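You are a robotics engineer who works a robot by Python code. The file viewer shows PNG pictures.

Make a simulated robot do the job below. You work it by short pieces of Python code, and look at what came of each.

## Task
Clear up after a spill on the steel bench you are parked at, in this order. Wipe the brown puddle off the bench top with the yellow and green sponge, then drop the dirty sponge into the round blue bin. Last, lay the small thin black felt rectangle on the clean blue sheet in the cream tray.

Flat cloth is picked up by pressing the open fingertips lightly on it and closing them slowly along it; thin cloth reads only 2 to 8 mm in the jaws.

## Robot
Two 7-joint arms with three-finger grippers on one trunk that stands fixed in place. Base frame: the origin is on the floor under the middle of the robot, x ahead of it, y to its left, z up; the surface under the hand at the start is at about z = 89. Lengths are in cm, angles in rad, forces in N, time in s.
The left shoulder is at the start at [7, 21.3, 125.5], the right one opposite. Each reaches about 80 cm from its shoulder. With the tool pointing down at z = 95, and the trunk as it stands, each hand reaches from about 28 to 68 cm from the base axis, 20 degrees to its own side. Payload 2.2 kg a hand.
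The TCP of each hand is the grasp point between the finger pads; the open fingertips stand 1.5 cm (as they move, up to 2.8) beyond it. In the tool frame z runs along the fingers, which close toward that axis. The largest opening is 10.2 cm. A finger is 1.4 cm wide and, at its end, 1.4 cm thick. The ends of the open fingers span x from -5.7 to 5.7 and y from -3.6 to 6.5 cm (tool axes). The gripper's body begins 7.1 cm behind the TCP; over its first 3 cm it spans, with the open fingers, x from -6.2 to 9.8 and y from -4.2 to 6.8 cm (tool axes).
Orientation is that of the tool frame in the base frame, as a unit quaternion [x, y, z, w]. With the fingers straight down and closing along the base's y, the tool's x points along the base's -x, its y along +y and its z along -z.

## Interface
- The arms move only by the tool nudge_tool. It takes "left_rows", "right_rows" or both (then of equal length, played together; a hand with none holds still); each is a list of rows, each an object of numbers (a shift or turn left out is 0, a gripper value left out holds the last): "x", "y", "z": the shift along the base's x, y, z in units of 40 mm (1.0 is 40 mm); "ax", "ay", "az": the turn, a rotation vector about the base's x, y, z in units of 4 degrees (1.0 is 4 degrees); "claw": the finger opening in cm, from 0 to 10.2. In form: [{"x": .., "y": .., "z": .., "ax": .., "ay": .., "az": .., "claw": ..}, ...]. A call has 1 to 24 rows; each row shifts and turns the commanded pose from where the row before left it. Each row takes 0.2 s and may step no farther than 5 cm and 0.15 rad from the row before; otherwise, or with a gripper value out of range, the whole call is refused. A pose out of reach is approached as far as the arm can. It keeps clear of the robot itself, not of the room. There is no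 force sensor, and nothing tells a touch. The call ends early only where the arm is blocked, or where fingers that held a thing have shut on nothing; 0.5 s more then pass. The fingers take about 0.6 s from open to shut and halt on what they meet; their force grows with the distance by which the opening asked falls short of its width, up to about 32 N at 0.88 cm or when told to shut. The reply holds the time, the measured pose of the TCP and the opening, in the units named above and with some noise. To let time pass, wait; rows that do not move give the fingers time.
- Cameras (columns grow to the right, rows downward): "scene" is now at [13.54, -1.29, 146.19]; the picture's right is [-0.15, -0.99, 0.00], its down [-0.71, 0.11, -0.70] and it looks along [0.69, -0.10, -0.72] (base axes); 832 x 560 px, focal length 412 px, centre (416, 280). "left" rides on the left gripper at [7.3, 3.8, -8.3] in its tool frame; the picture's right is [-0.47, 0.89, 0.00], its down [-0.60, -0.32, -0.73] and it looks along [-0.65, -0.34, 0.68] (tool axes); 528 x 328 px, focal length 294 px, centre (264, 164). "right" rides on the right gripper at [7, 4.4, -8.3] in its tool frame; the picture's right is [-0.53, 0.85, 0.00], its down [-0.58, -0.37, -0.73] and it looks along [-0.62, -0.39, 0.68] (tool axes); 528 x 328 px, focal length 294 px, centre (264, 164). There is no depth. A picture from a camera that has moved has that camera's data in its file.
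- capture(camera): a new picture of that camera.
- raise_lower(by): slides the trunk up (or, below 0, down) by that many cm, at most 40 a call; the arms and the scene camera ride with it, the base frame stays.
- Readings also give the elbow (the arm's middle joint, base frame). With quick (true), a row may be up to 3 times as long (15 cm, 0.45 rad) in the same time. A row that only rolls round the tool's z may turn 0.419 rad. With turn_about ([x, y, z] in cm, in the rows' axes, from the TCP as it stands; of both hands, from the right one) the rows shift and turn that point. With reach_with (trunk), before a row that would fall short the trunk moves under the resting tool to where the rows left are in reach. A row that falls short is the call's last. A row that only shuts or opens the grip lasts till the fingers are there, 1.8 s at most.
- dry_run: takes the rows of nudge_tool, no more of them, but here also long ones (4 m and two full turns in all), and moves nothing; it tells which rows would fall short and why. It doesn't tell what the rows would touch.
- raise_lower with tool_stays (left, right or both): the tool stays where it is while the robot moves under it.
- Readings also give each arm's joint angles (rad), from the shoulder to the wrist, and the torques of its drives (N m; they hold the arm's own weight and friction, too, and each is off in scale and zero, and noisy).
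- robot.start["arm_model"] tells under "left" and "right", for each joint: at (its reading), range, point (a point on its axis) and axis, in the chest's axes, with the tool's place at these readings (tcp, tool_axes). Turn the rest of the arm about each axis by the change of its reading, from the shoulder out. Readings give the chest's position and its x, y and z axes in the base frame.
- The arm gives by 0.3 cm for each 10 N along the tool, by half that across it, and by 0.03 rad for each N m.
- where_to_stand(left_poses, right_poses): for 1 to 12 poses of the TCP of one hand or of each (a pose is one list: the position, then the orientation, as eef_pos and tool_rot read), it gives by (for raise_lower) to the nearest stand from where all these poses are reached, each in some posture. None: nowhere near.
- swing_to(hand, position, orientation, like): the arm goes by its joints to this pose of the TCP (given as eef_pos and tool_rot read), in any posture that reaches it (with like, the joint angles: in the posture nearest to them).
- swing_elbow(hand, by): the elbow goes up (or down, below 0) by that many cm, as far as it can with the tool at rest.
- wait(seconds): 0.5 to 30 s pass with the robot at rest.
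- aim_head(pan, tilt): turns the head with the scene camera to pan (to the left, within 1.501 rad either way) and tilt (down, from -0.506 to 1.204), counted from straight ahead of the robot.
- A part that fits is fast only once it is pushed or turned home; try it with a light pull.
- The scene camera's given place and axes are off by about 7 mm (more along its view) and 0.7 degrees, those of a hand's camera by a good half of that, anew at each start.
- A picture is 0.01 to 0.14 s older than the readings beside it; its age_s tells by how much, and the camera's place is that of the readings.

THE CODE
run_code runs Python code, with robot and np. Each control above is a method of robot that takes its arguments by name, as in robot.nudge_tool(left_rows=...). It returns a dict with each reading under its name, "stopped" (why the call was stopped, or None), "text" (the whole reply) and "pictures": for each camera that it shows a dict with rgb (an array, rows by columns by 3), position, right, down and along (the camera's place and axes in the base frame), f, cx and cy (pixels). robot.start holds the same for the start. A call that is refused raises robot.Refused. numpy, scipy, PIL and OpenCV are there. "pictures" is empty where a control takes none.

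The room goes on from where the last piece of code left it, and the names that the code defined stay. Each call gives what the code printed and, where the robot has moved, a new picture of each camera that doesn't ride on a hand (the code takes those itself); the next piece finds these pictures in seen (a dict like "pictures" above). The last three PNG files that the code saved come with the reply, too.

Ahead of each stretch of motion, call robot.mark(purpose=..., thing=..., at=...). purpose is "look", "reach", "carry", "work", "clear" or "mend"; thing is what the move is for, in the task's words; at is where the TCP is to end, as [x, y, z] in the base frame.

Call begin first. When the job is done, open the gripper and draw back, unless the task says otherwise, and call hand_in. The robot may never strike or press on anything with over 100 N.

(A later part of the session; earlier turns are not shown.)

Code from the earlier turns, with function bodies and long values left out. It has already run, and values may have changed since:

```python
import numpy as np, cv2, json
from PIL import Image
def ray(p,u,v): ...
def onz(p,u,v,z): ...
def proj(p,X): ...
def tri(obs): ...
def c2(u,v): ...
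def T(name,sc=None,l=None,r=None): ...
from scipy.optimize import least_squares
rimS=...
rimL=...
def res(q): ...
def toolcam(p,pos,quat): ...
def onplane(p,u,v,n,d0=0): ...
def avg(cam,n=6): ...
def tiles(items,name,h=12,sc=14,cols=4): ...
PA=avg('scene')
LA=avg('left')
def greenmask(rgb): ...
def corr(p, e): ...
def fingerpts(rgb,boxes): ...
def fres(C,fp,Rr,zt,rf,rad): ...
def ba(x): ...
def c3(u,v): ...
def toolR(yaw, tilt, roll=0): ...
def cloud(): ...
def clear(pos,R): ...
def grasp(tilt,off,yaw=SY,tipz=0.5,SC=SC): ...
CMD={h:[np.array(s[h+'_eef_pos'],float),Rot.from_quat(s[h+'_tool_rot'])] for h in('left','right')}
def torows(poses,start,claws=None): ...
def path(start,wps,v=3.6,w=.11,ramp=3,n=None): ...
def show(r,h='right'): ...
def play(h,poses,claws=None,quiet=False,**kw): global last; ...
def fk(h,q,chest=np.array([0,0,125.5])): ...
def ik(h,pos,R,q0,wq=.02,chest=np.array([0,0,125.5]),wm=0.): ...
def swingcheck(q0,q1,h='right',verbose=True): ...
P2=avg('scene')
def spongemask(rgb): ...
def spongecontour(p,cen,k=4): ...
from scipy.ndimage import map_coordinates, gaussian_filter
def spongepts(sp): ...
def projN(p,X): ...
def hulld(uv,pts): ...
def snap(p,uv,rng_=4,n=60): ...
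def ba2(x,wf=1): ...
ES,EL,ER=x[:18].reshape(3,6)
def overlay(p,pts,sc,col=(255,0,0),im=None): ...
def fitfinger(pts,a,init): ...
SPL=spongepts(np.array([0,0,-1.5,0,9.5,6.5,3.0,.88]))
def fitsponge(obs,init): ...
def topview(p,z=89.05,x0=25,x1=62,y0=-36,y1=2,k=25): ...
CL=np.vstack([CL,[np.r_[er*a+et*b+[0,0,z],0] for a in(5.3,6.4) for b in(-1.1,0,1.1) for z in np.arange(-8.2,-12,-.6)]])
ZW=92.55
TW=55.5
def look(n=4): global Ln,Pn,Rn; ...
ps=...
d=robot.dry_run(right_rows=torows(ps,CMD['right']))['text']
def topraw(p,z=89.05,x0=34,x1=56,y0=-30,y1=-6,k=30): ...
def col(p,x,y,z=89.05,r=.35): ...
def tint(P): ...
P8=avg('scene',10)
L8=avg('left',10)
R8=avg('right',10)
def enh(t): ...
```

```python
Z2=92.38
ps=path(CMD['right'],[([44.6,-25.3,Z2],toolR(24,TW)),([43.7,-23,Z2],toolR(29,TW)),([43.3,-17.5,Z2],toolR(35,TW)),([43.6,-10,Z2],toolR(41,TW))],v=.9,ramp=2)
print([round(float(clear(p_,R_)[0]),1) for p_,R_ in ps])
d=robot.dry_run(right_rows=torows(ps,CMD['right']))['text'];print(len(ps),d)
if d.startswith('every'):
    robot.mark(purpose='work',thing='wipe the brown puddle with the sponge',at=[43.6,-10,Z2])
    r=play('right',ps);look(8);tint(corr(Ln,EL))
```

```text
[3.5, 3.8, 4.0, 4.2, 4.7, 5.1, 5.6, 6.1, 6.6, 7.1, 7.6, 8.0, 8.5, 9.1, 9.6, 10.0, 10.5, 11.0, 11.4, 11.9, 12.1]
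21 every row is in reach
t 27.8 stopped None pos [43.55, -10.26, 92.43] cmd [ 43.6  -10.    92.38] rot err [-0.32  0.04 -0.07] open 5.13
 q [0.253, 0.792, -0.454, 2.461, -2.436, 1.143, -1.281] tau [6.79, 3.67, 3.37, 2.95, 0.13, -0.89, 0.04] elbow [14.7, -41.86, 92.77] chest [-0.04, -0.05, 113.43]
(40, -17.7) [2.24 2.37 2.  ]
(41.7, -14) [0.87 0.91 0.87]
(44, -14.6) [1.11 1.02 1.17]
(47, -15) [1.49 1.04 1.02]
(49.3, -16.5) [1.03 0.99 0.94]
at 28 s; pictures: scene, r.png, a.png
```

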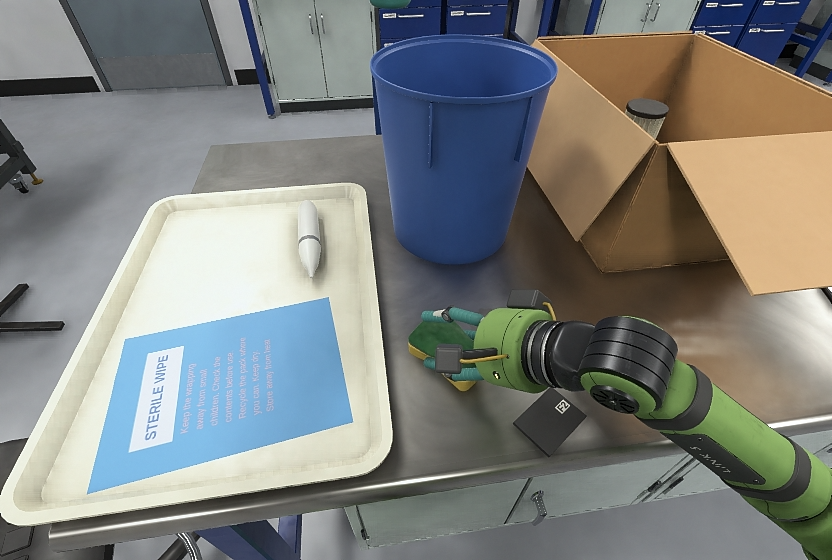

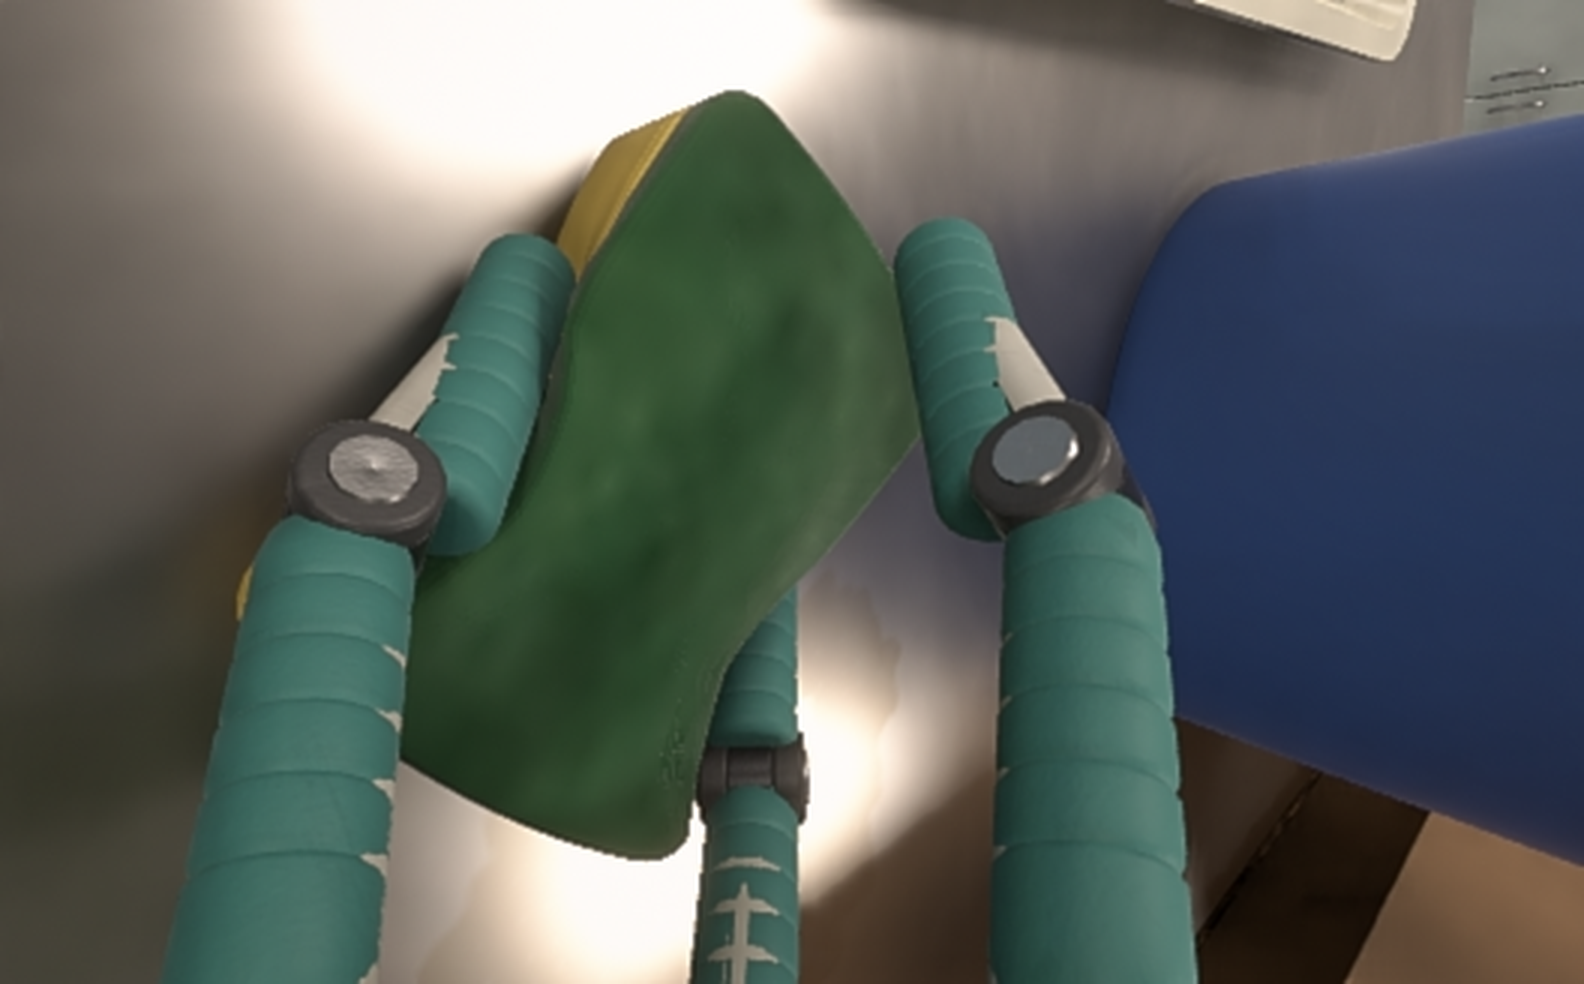

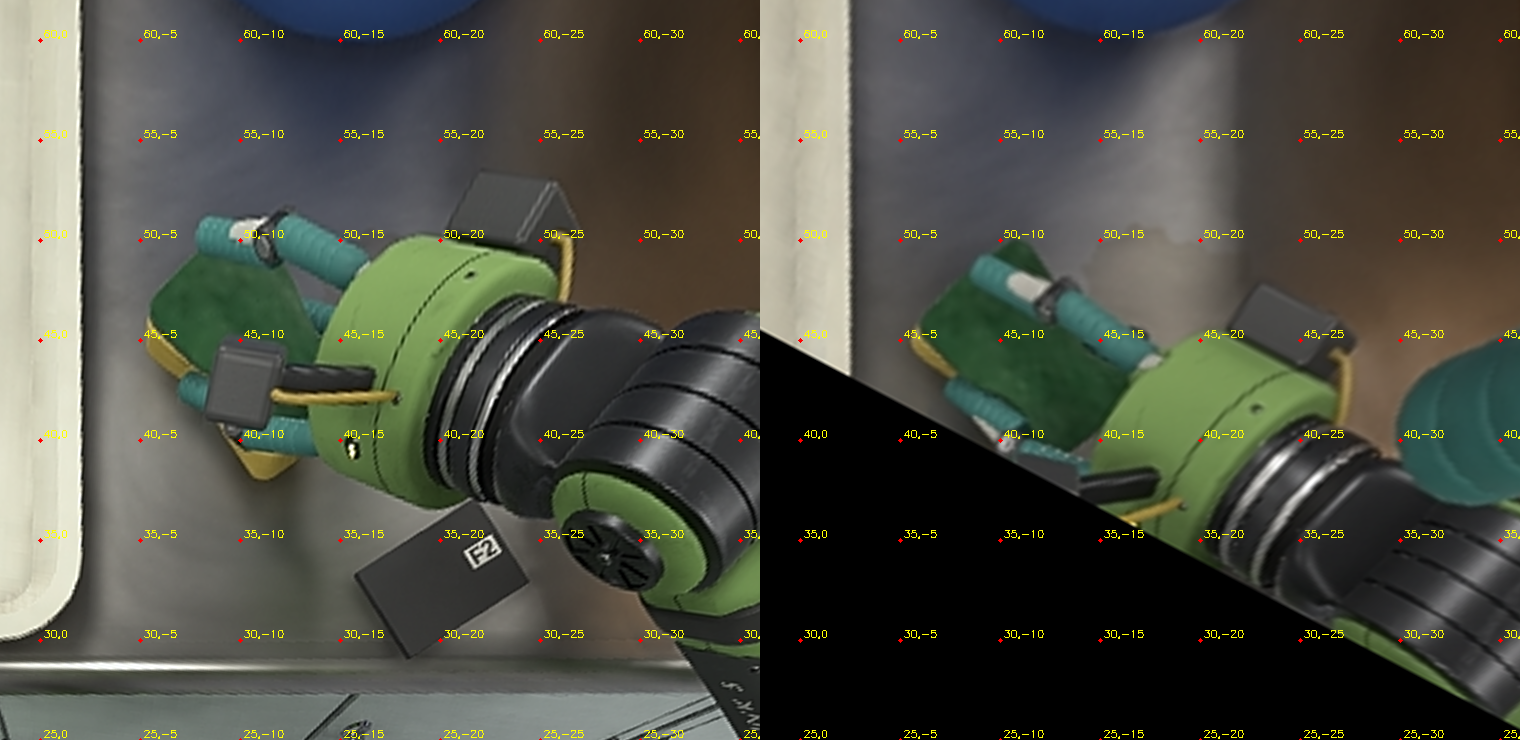

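```python
R9,L9=Rn,Ln
r=robot.wait(seconds=6);last=r;show(r)
R10=avg('right',8);L10=avg('left',8)
def px(p,u,v): return p['rgb'][v-1:v+2,u-1:u+2].reshape(-1,3).mean(0)
for p in(R9,R10): print(px(p,152,316)/px(p,140,310),px(p,284,205)/px(p,293,200))
for p in(L9,L10):
    p=corr(p,EL);print(col(p,49.3,-16.5)/col(p,51.2,-16.5),col(p,48.6,-19.5)/col(p,50.6,-19.5))
Image.fromarray(np.hstack([cv2.resize(p['rgb'][170:,110:330],None,fx=3.5,fy=3.5,interpolation=cv2.INTER_CUBIC) for p in(R9,R10)])).save('r.png')
Image.fromarray(np.hstack([enh(topraw(corr(p,EL))) for p in(L9,L10)])).save('a.png')
```

```text
t 33.8 stopped None pos [43.54, -10.26, 92.43] cmd [ 43.6  -10.    92.38] rot err [-0.37  0.07 -0.03] open 5.13
 q [0.253, 0.792, -0.454, 2.459, -2.435, 1.141, -1.281] tau [6.25, 4.0, 3.29, 3.28, 0.08, -0.88, 0.08] elbow [14.7, -41.86, 92.77] chest [-0.05, -0.06, 113.43]
[1.09 1.06 1.02] [1.18 1.14 1.06]
[1.11 1.1  1.08] [1.21 1.18 1.11]
[1.03 0.99 0.94] [0.93 0.91 0.87]
[1.05 1.03 0.99] [0.96 0.94 0.91]
at 34 s; pictures: scene, r.png, a.png
```

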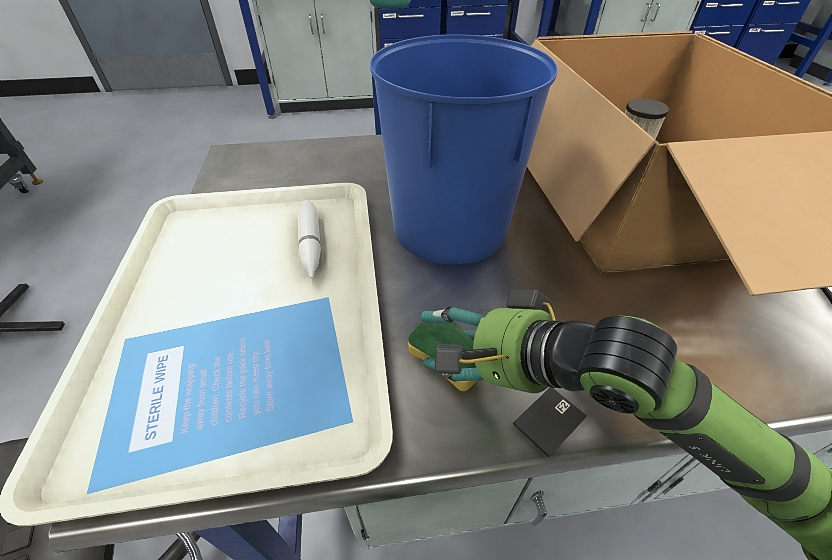

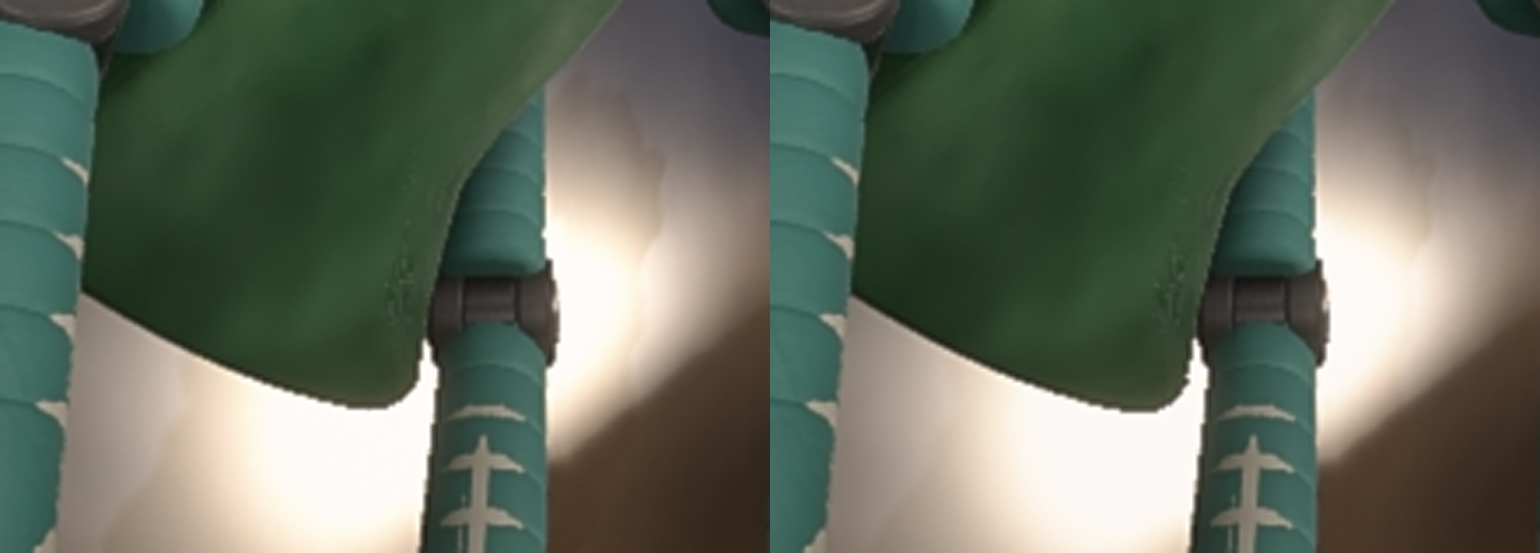

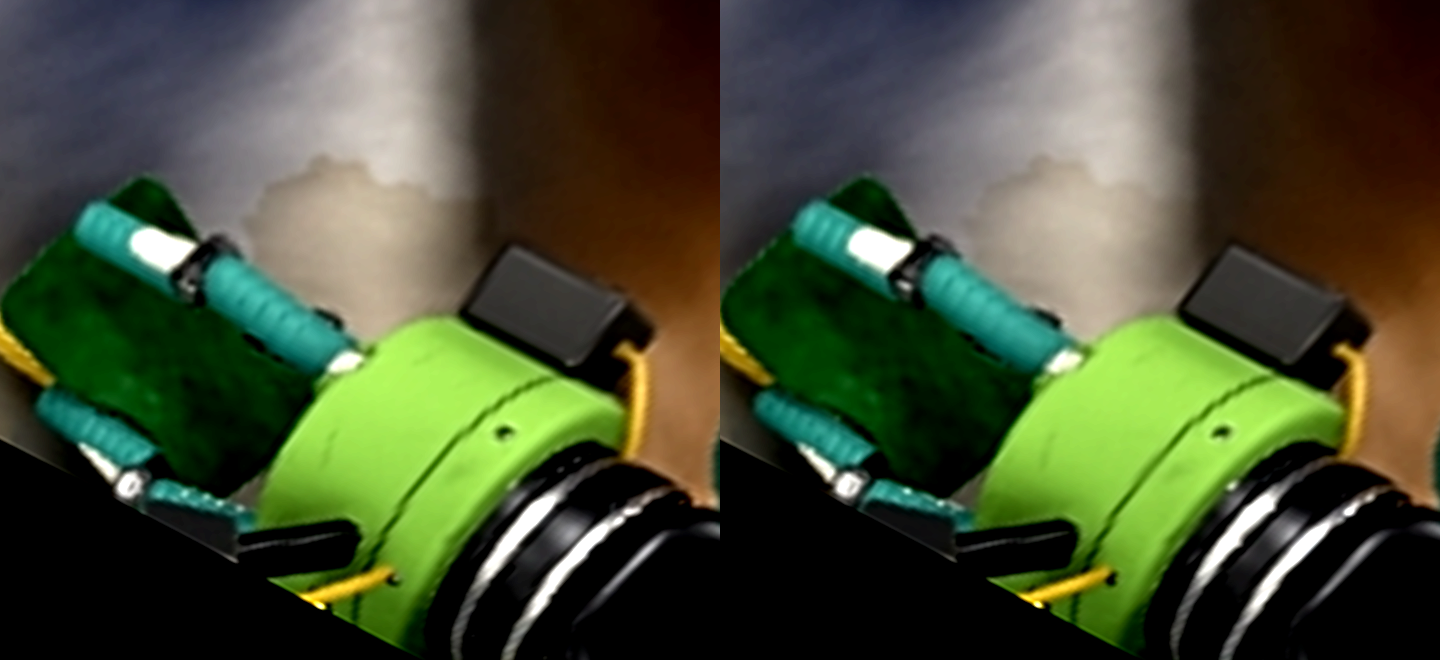

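```python
rimS2=np.array([(741,130),(780,93),(850,74),(920,69),(1000,77),(1070,98),(1116,140),(1085,178),(1000,202),(915,208),(830,197),(765,170)])/2
def res(q):
    out=[]
    for p,pts in((corr(PA,ES),rimS),(corr(LA,EL),rimL),(corr(P2,ES),rimS2)):
        for u,v in pts:
            X=onz(p,u,v,q[2]);out.append(np.hypot(X[0]-q[0],X[1]-q[1])-q[3])
    return out
f=least_squares(res,[65,-12,115,10]);BIN=f.x;print(BIN,np.std(f.fun))
robot.mark(purpose='carry',thing='dirty sponge to the round blue bin',at=[68.5,-16,118])
r=robot.raise_lower(by=14);last=r
CMD['right'][0]=CMD['right'][0]+[0,0,14];CMD['left'][0]=CMD['left'][0]+[0,0,14];show(r)
look(6)
```

```text
[ 70.1  -15.85 115.54  12.19] 0.32633286572915865
t 35.9 stopped None pos [43.64, -10.1, 106.34] cmd [ 43.6  -10.   106.38] rot err [-0.12  0.    0.11] open 5.13
 q [0.25, 0.787, -0.457, 2.454, -2.436, 1.136, -1.286] tau [7.32, 4.54, 4.63, 3.96, -0.3, -1.27, 0.06] elbow [14.92, -41.48, 106.74] chest [0.0, 0.01, 127.52]
at 36 s; pictures: scene, r.png, a.png
```

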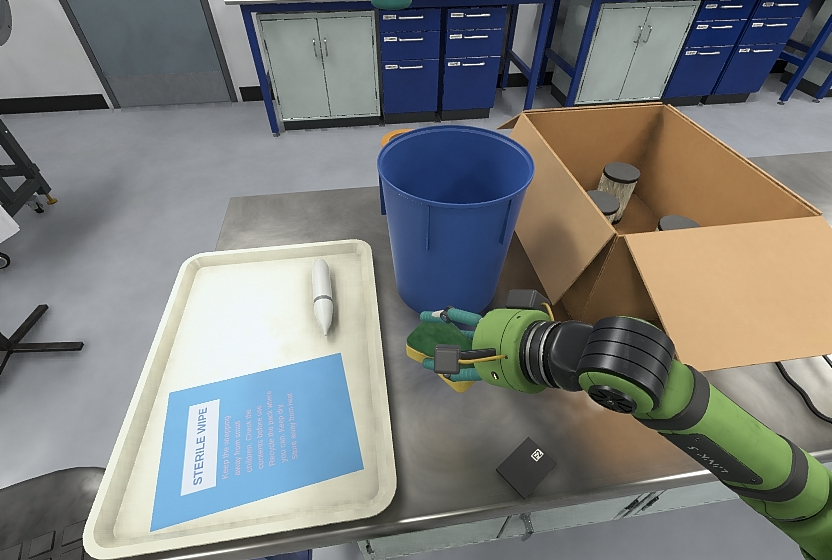

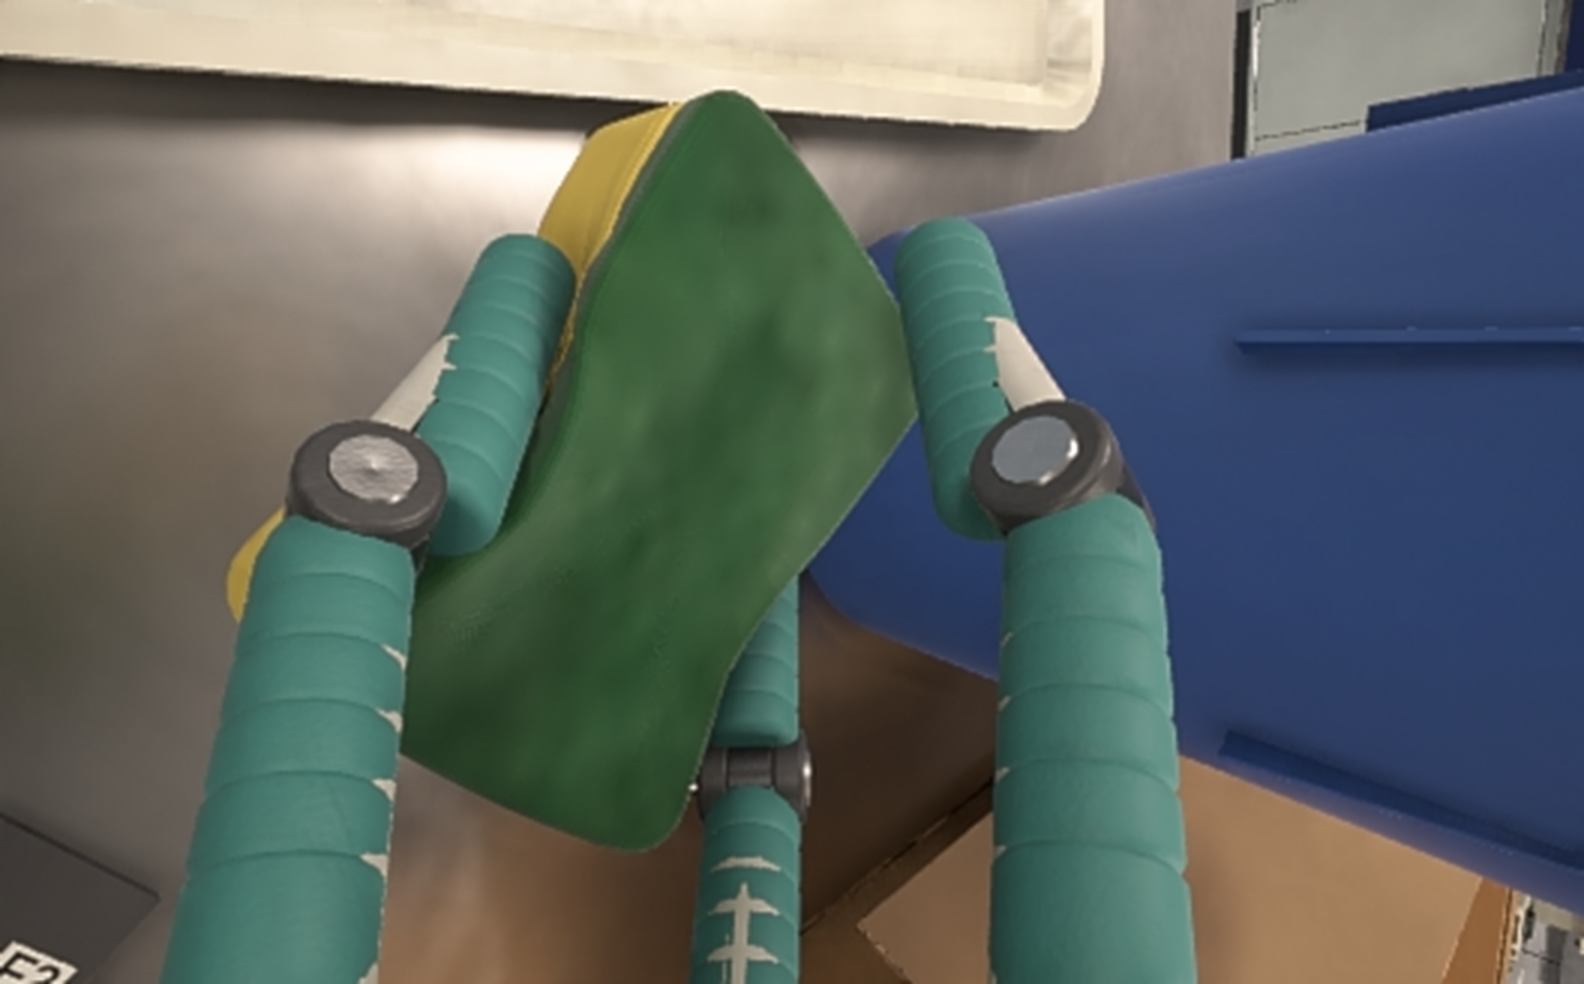

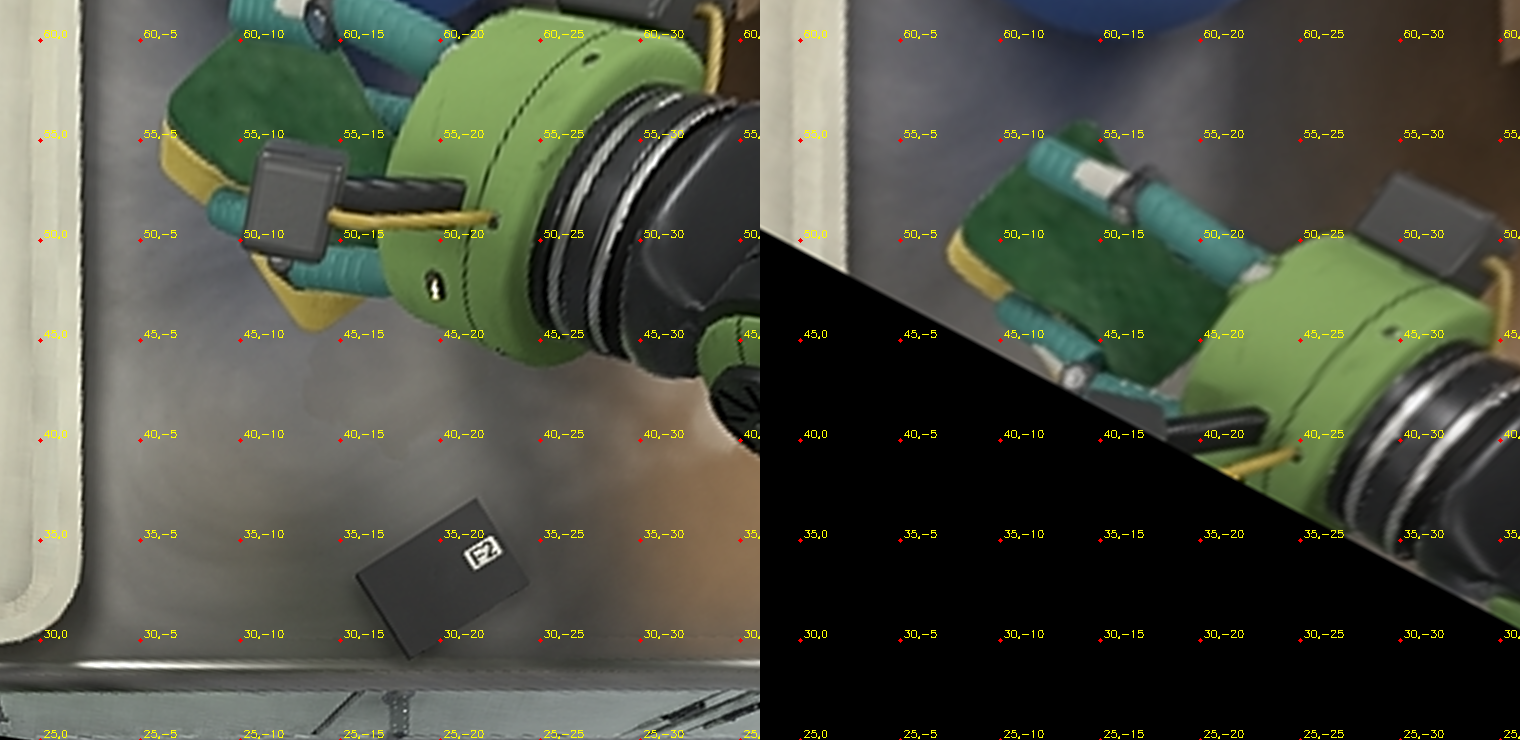

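```python
print(onz(corr(Rn,ER),692/3,790/3,89.05))
Image.fromarray(Rn['rgb']).crop((200,235,270,295)).resize((1120,960),Image.BICUBIC).save('r.png')
DB=np.array([68.5,-16,118.5]);RB=toolR(18,52)
ps=path(CMD['right'],[([48,-12,118],toolR(35,56)),([55,-14,123],toolR(28,56)),([64,-15.6,122],toolR(21,54)),(DB,RB)],v=3.,ramp=3)
def binclear(pos,R,sp=True):
    W=pos+R.apply(CL[:,:3]);rad=CL[:,3]
    if sp:
        S=pos+(R*toolR(0,55).inv()).apply(SPL+[0,0,-2.25]);W=np.vstack([W,S]);rad=np.r_[rad,np.zeros(len(S))]
    rr=np.hypot(W[:,0]-BIN[0],W[:,1]-BIN[1]);return (np.hypot(np.maximum(np.abs(rr-BIN[3]+.5)-.5,0),np.maximum(W[:,2]-BIN[2],0))-rad).min()
ch=np.array([0,0,127.5]);q=np.array(last['right_joint angles'])
for p_,R_ in ps:
    q,e=ik('right',p_,R_,q,wq=.3,wm=.03,chest=ch);print(p_,round(binclear(p_,R_),1),q,round(e,2),fk('right',q,ch)[2][3])
print(robot.dry_run(right_rows=torows(ps,CMD['right']))['text'])
```

```text
[ 53.71 -27.18  89.05]
[ 43.71 -10.11 107.42] 9.8 [ 0.28  0.78 -0.45  2.47 -2.43  1.17 -1.26] 0.0 [ 15.62 -41.68 106.78]
[ 44.07 -10.36 109.43] 9.3 [ 0.34  0.78 -0.43  2.48 -2.39  1.24 -1.23] 0.0 [ 16.98 -41.6  107.31]
[ 44.9  -10.78 112.22] 8.4 [ 0.45  0.76 -0.41  2.48 -2.33  1.32 -1.19] 0.0 [ 19.12 -41.36 108.27]
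[ 46.01 -11.24 114.75] 7.1 [ 0.55  0.75 -0.4   2.46 -2.28  1.39 -1.16] 0.0 [ 21.19 -41.02 109.36]
[ 47.31 -11.74 116.99] 5.7 [ 0.64  0.73 -0.4   2.42 -2.24  1.44 -1.14] 0.0 [ 23.02 -40.64 110.51]
[ 48.79 -12.28 119.01] 4.1 [ 0.73  0.71 -0.4   2.37 -2.22  1.49 -1.13] 0.0 [ 24.71 -40.16 111.69]
[ 50.88 -12.93 121.1 ] 2.7 [ 0.82  0.68 -0.41  2.29 -2.21  1.53 -1.13] 0.0 [ 26.5  -39.48 113.07]
[ 53.34 -13.6  122.64] 3.5 [ 0.9   0.66 -0.43  2.19 -2.22  1.54 -1.14] 0.0 [ 27.95 -38.76 114.26]
[ 55.85 -14.19 122.99] 3.8 [ 0.94  0.63 -0.45  2.1  -2.25  1.53 -1.17] 0.0 [ 28.84 -38.09 114.85]
[ 58.62 -14.75 122.82] 3.6 [ 0.98  0.6  -0.48  1.99 -2.29  1.5  -1.2 ] 0.0 [ 29.71 -37.29 115.36]
[ 61.48 -15.25 122.47] 3.3 [ 1.02  0.57 -0.51  1.87 -2.33  1.47 -1.23] 0.0 [ 30.62 -36.34 115.89]
[ 64.11 -15.61 121.97] 2.8 [ 1.05  0.53 -0.54  1.75 -2.36  1.44 -1.25] 0.0 [ 31.49 -35.31 116.42]
[ 66.41 -15.85 120.64] 2.6 [ 1.07  0.5  -0.57  1.64 -2.39  1.39 -1.27] 0.0 [ 32.08 -34.36 116.6 ]
[ 67.82 -15.96 119.25] 3.2 [ 1.07  0.48 -0.59  1.57 -2.42  1.36 -1.29] 0.0 [ 32.34 -33.75 116.47]
[ 68.5 -16.  118.5] 3.0 [ 1.07  0.47 -0.6   1.54 -2.43  1.34 -1.29] 0.0 [ 32.46 -33.43 116.4 ]
every row is in reach
at 36 s; pictures: scene, r.png
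```

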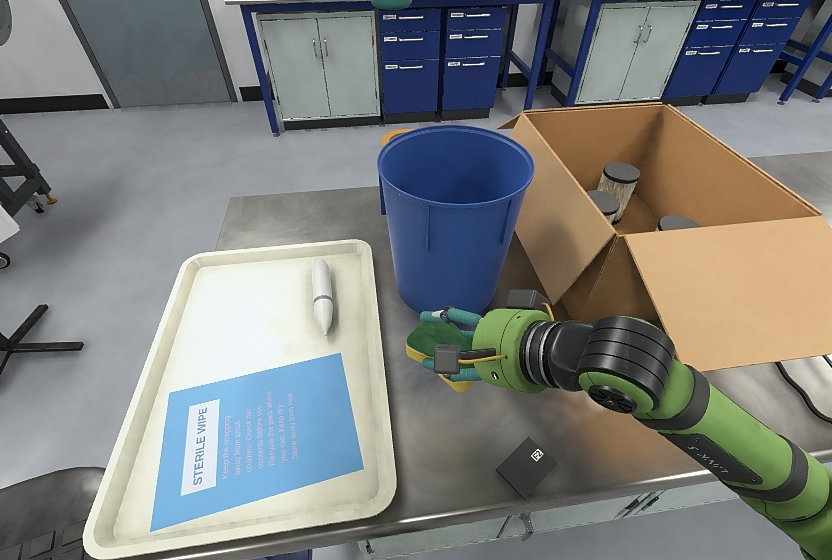

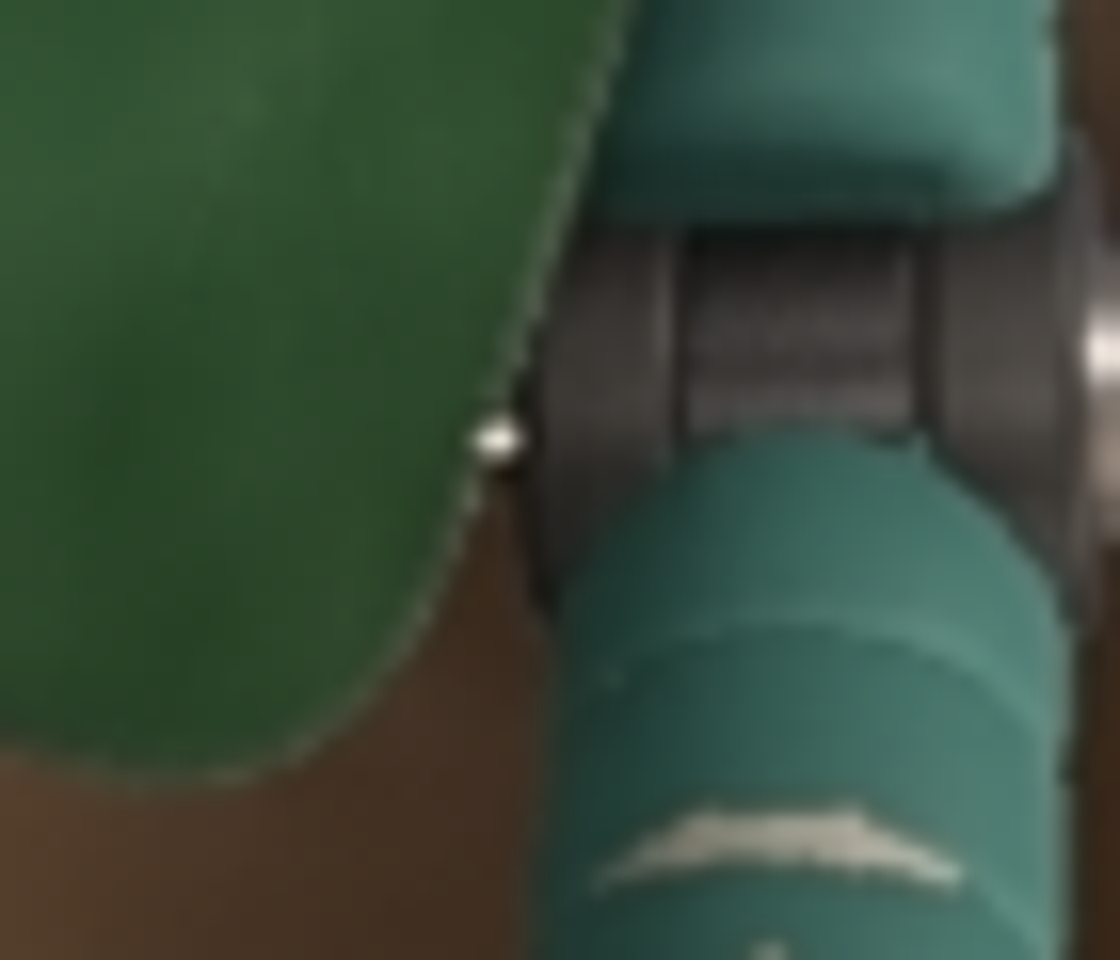

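```python
robot.mark(purpose='carry',thing='dirty sponge to the round blue bin',at=DB.tolist())
r=play('right',ps);look(8)
Image.fromarray(np.hstack([enh(topraw(corr(Pn,ES),x0=33,x1=58,y0=-34,y1=-2,k=24)),enh(topraw(corr(PA,ES),x0=33,x1=58,y0=-34,y1=-2,k=24))])).save('a.png')
```

```text
t 39.4 stopped None pos [68.35, -16.12, 118.51] cmd [ 68.5 -16.  118.5] rot err [-0.22 -0.21  0.34] open 5.13
 q [1.068, 0.468, -0.59, 1.546, -2.426, 1.335, -1.302] tau [15.83, 1.09, 5.51, 3.65, -0.38, -1.3, 0.01] elbow [32.6, -33.59, 116.12] chest [0.05, -0.02, 127.47]
at 39 s; pictures: scene, r.png, a.png
```

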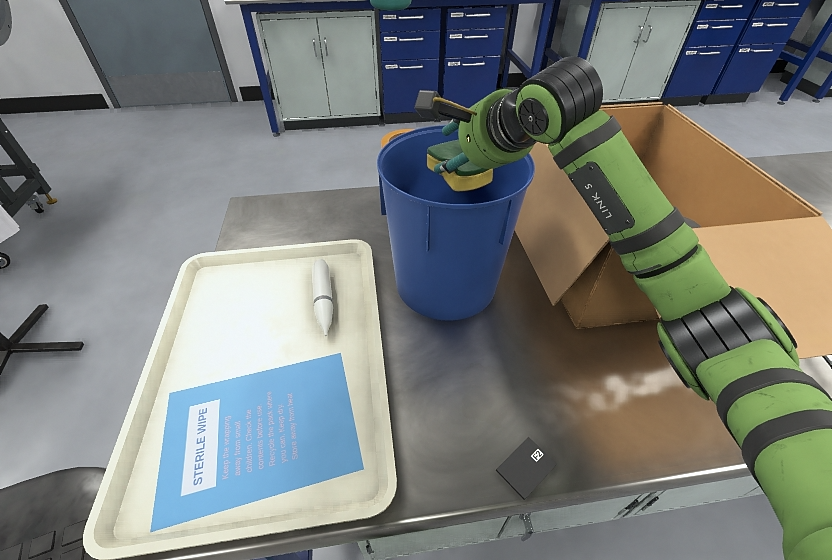

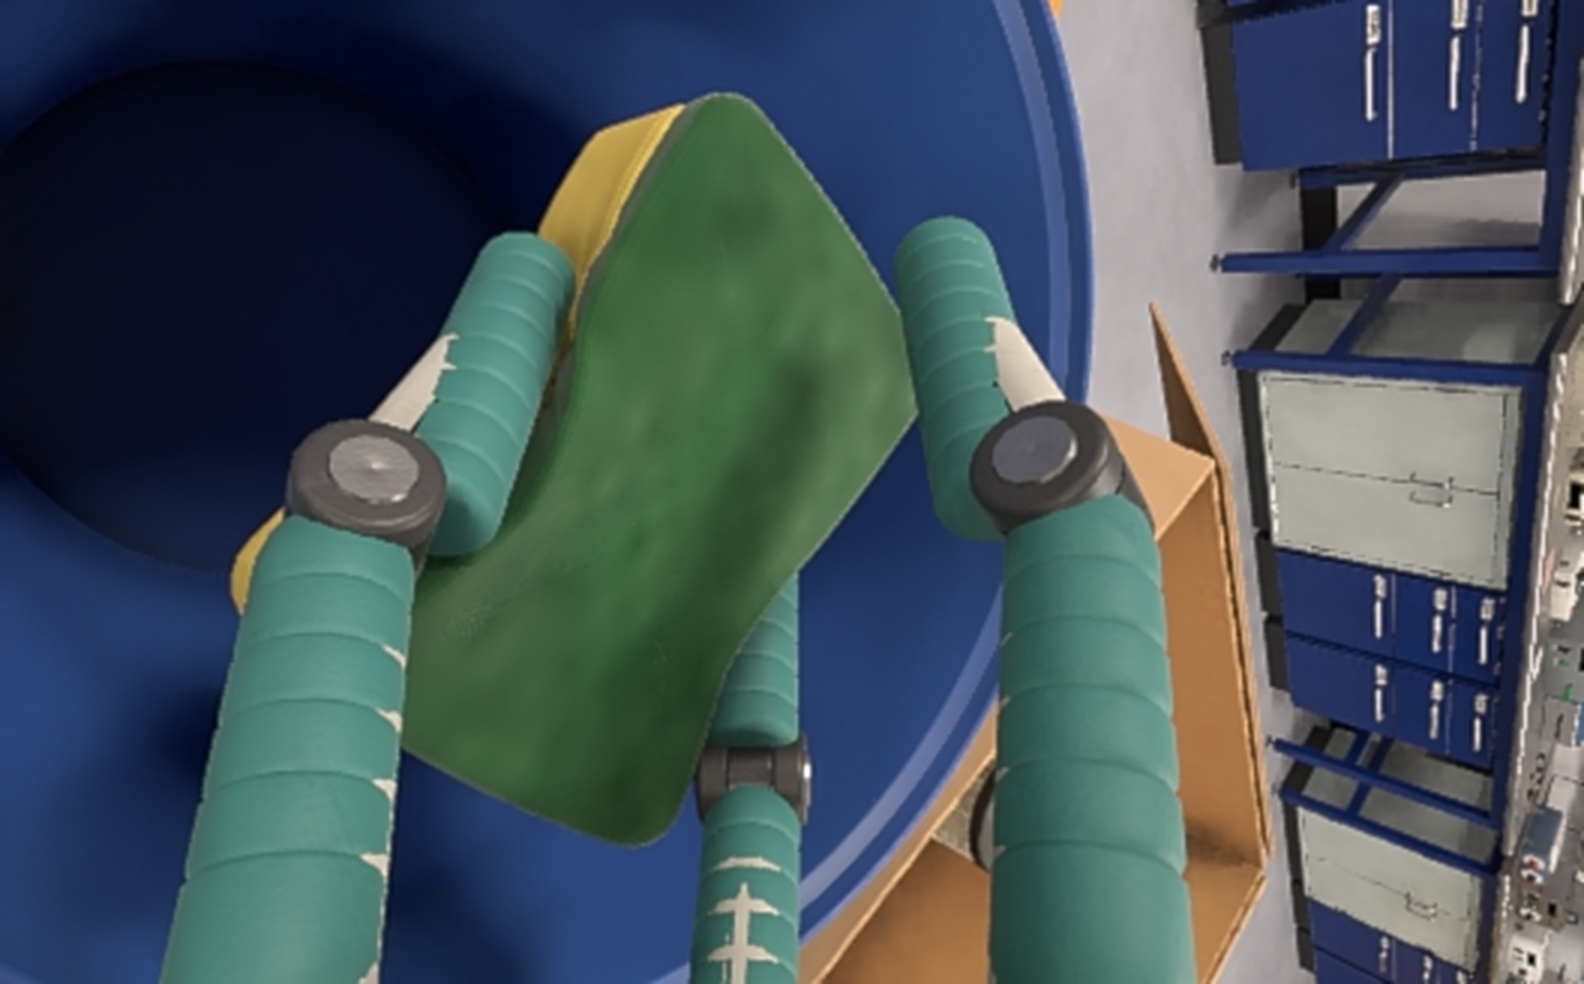

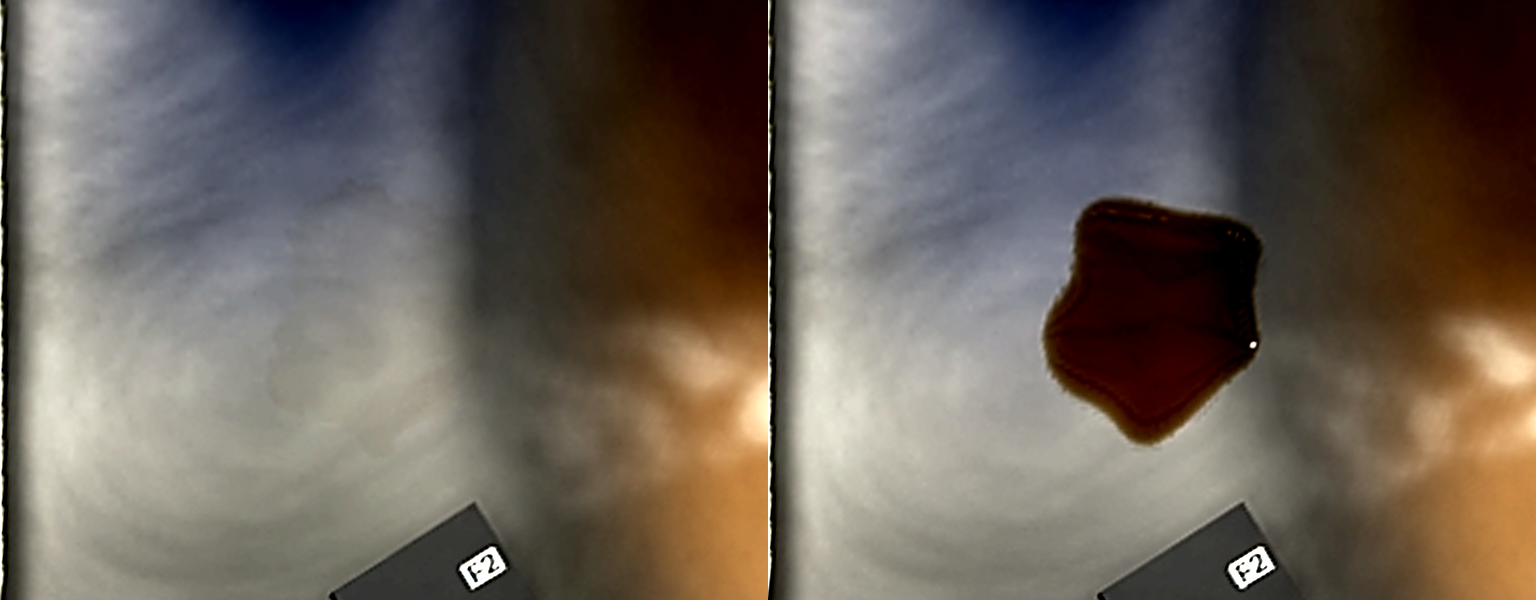

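```python
P11=Pn
robot.mark(purpose='clear',thing='dirty sponge into the round blue bin',at=DB.tolist())
r=play('right',[(DB,RB)],[10.0])
Rn=avg('right',4);Image.fromarray(Rn['rgb']).resize((1056,656),Image.LANCZOS).save('r.png')
Image.fromarray(np.hstack([enh(topraw(corr(p,ES),z=89.3,x0=25,x1=40,y0=-27.5,y1=-12.5,k=50)) for p in(P8,P11)])).save('a.png')
Image.fromarray(np.clip(P8['rgb'].astype(float)*1.7,0,255).astype(np.uint8)).crop((500,375,600,475)).resize((1200,1200),Image.BICUBIC).save('b.png')
```

```text
t 40.1 stopped None pos [68.36, -15.99, 118.5] cmd [ 68.5 -16.  118.5] rot err [-0.1  -0.3   0.31] open 9.76
 q [1.07, 0.468, -0.59, 1.546, -2.426, 1.337, -1.302] tau [16.46, 0.92, 5.34, 3.29, -0.25, -1.13, 0.01] elbow [32.52, -33.51, 116.19] chest [0.03, -0.02, 127.47]
at 40 s; pictures: scene, r.png, a.png, b.png
```

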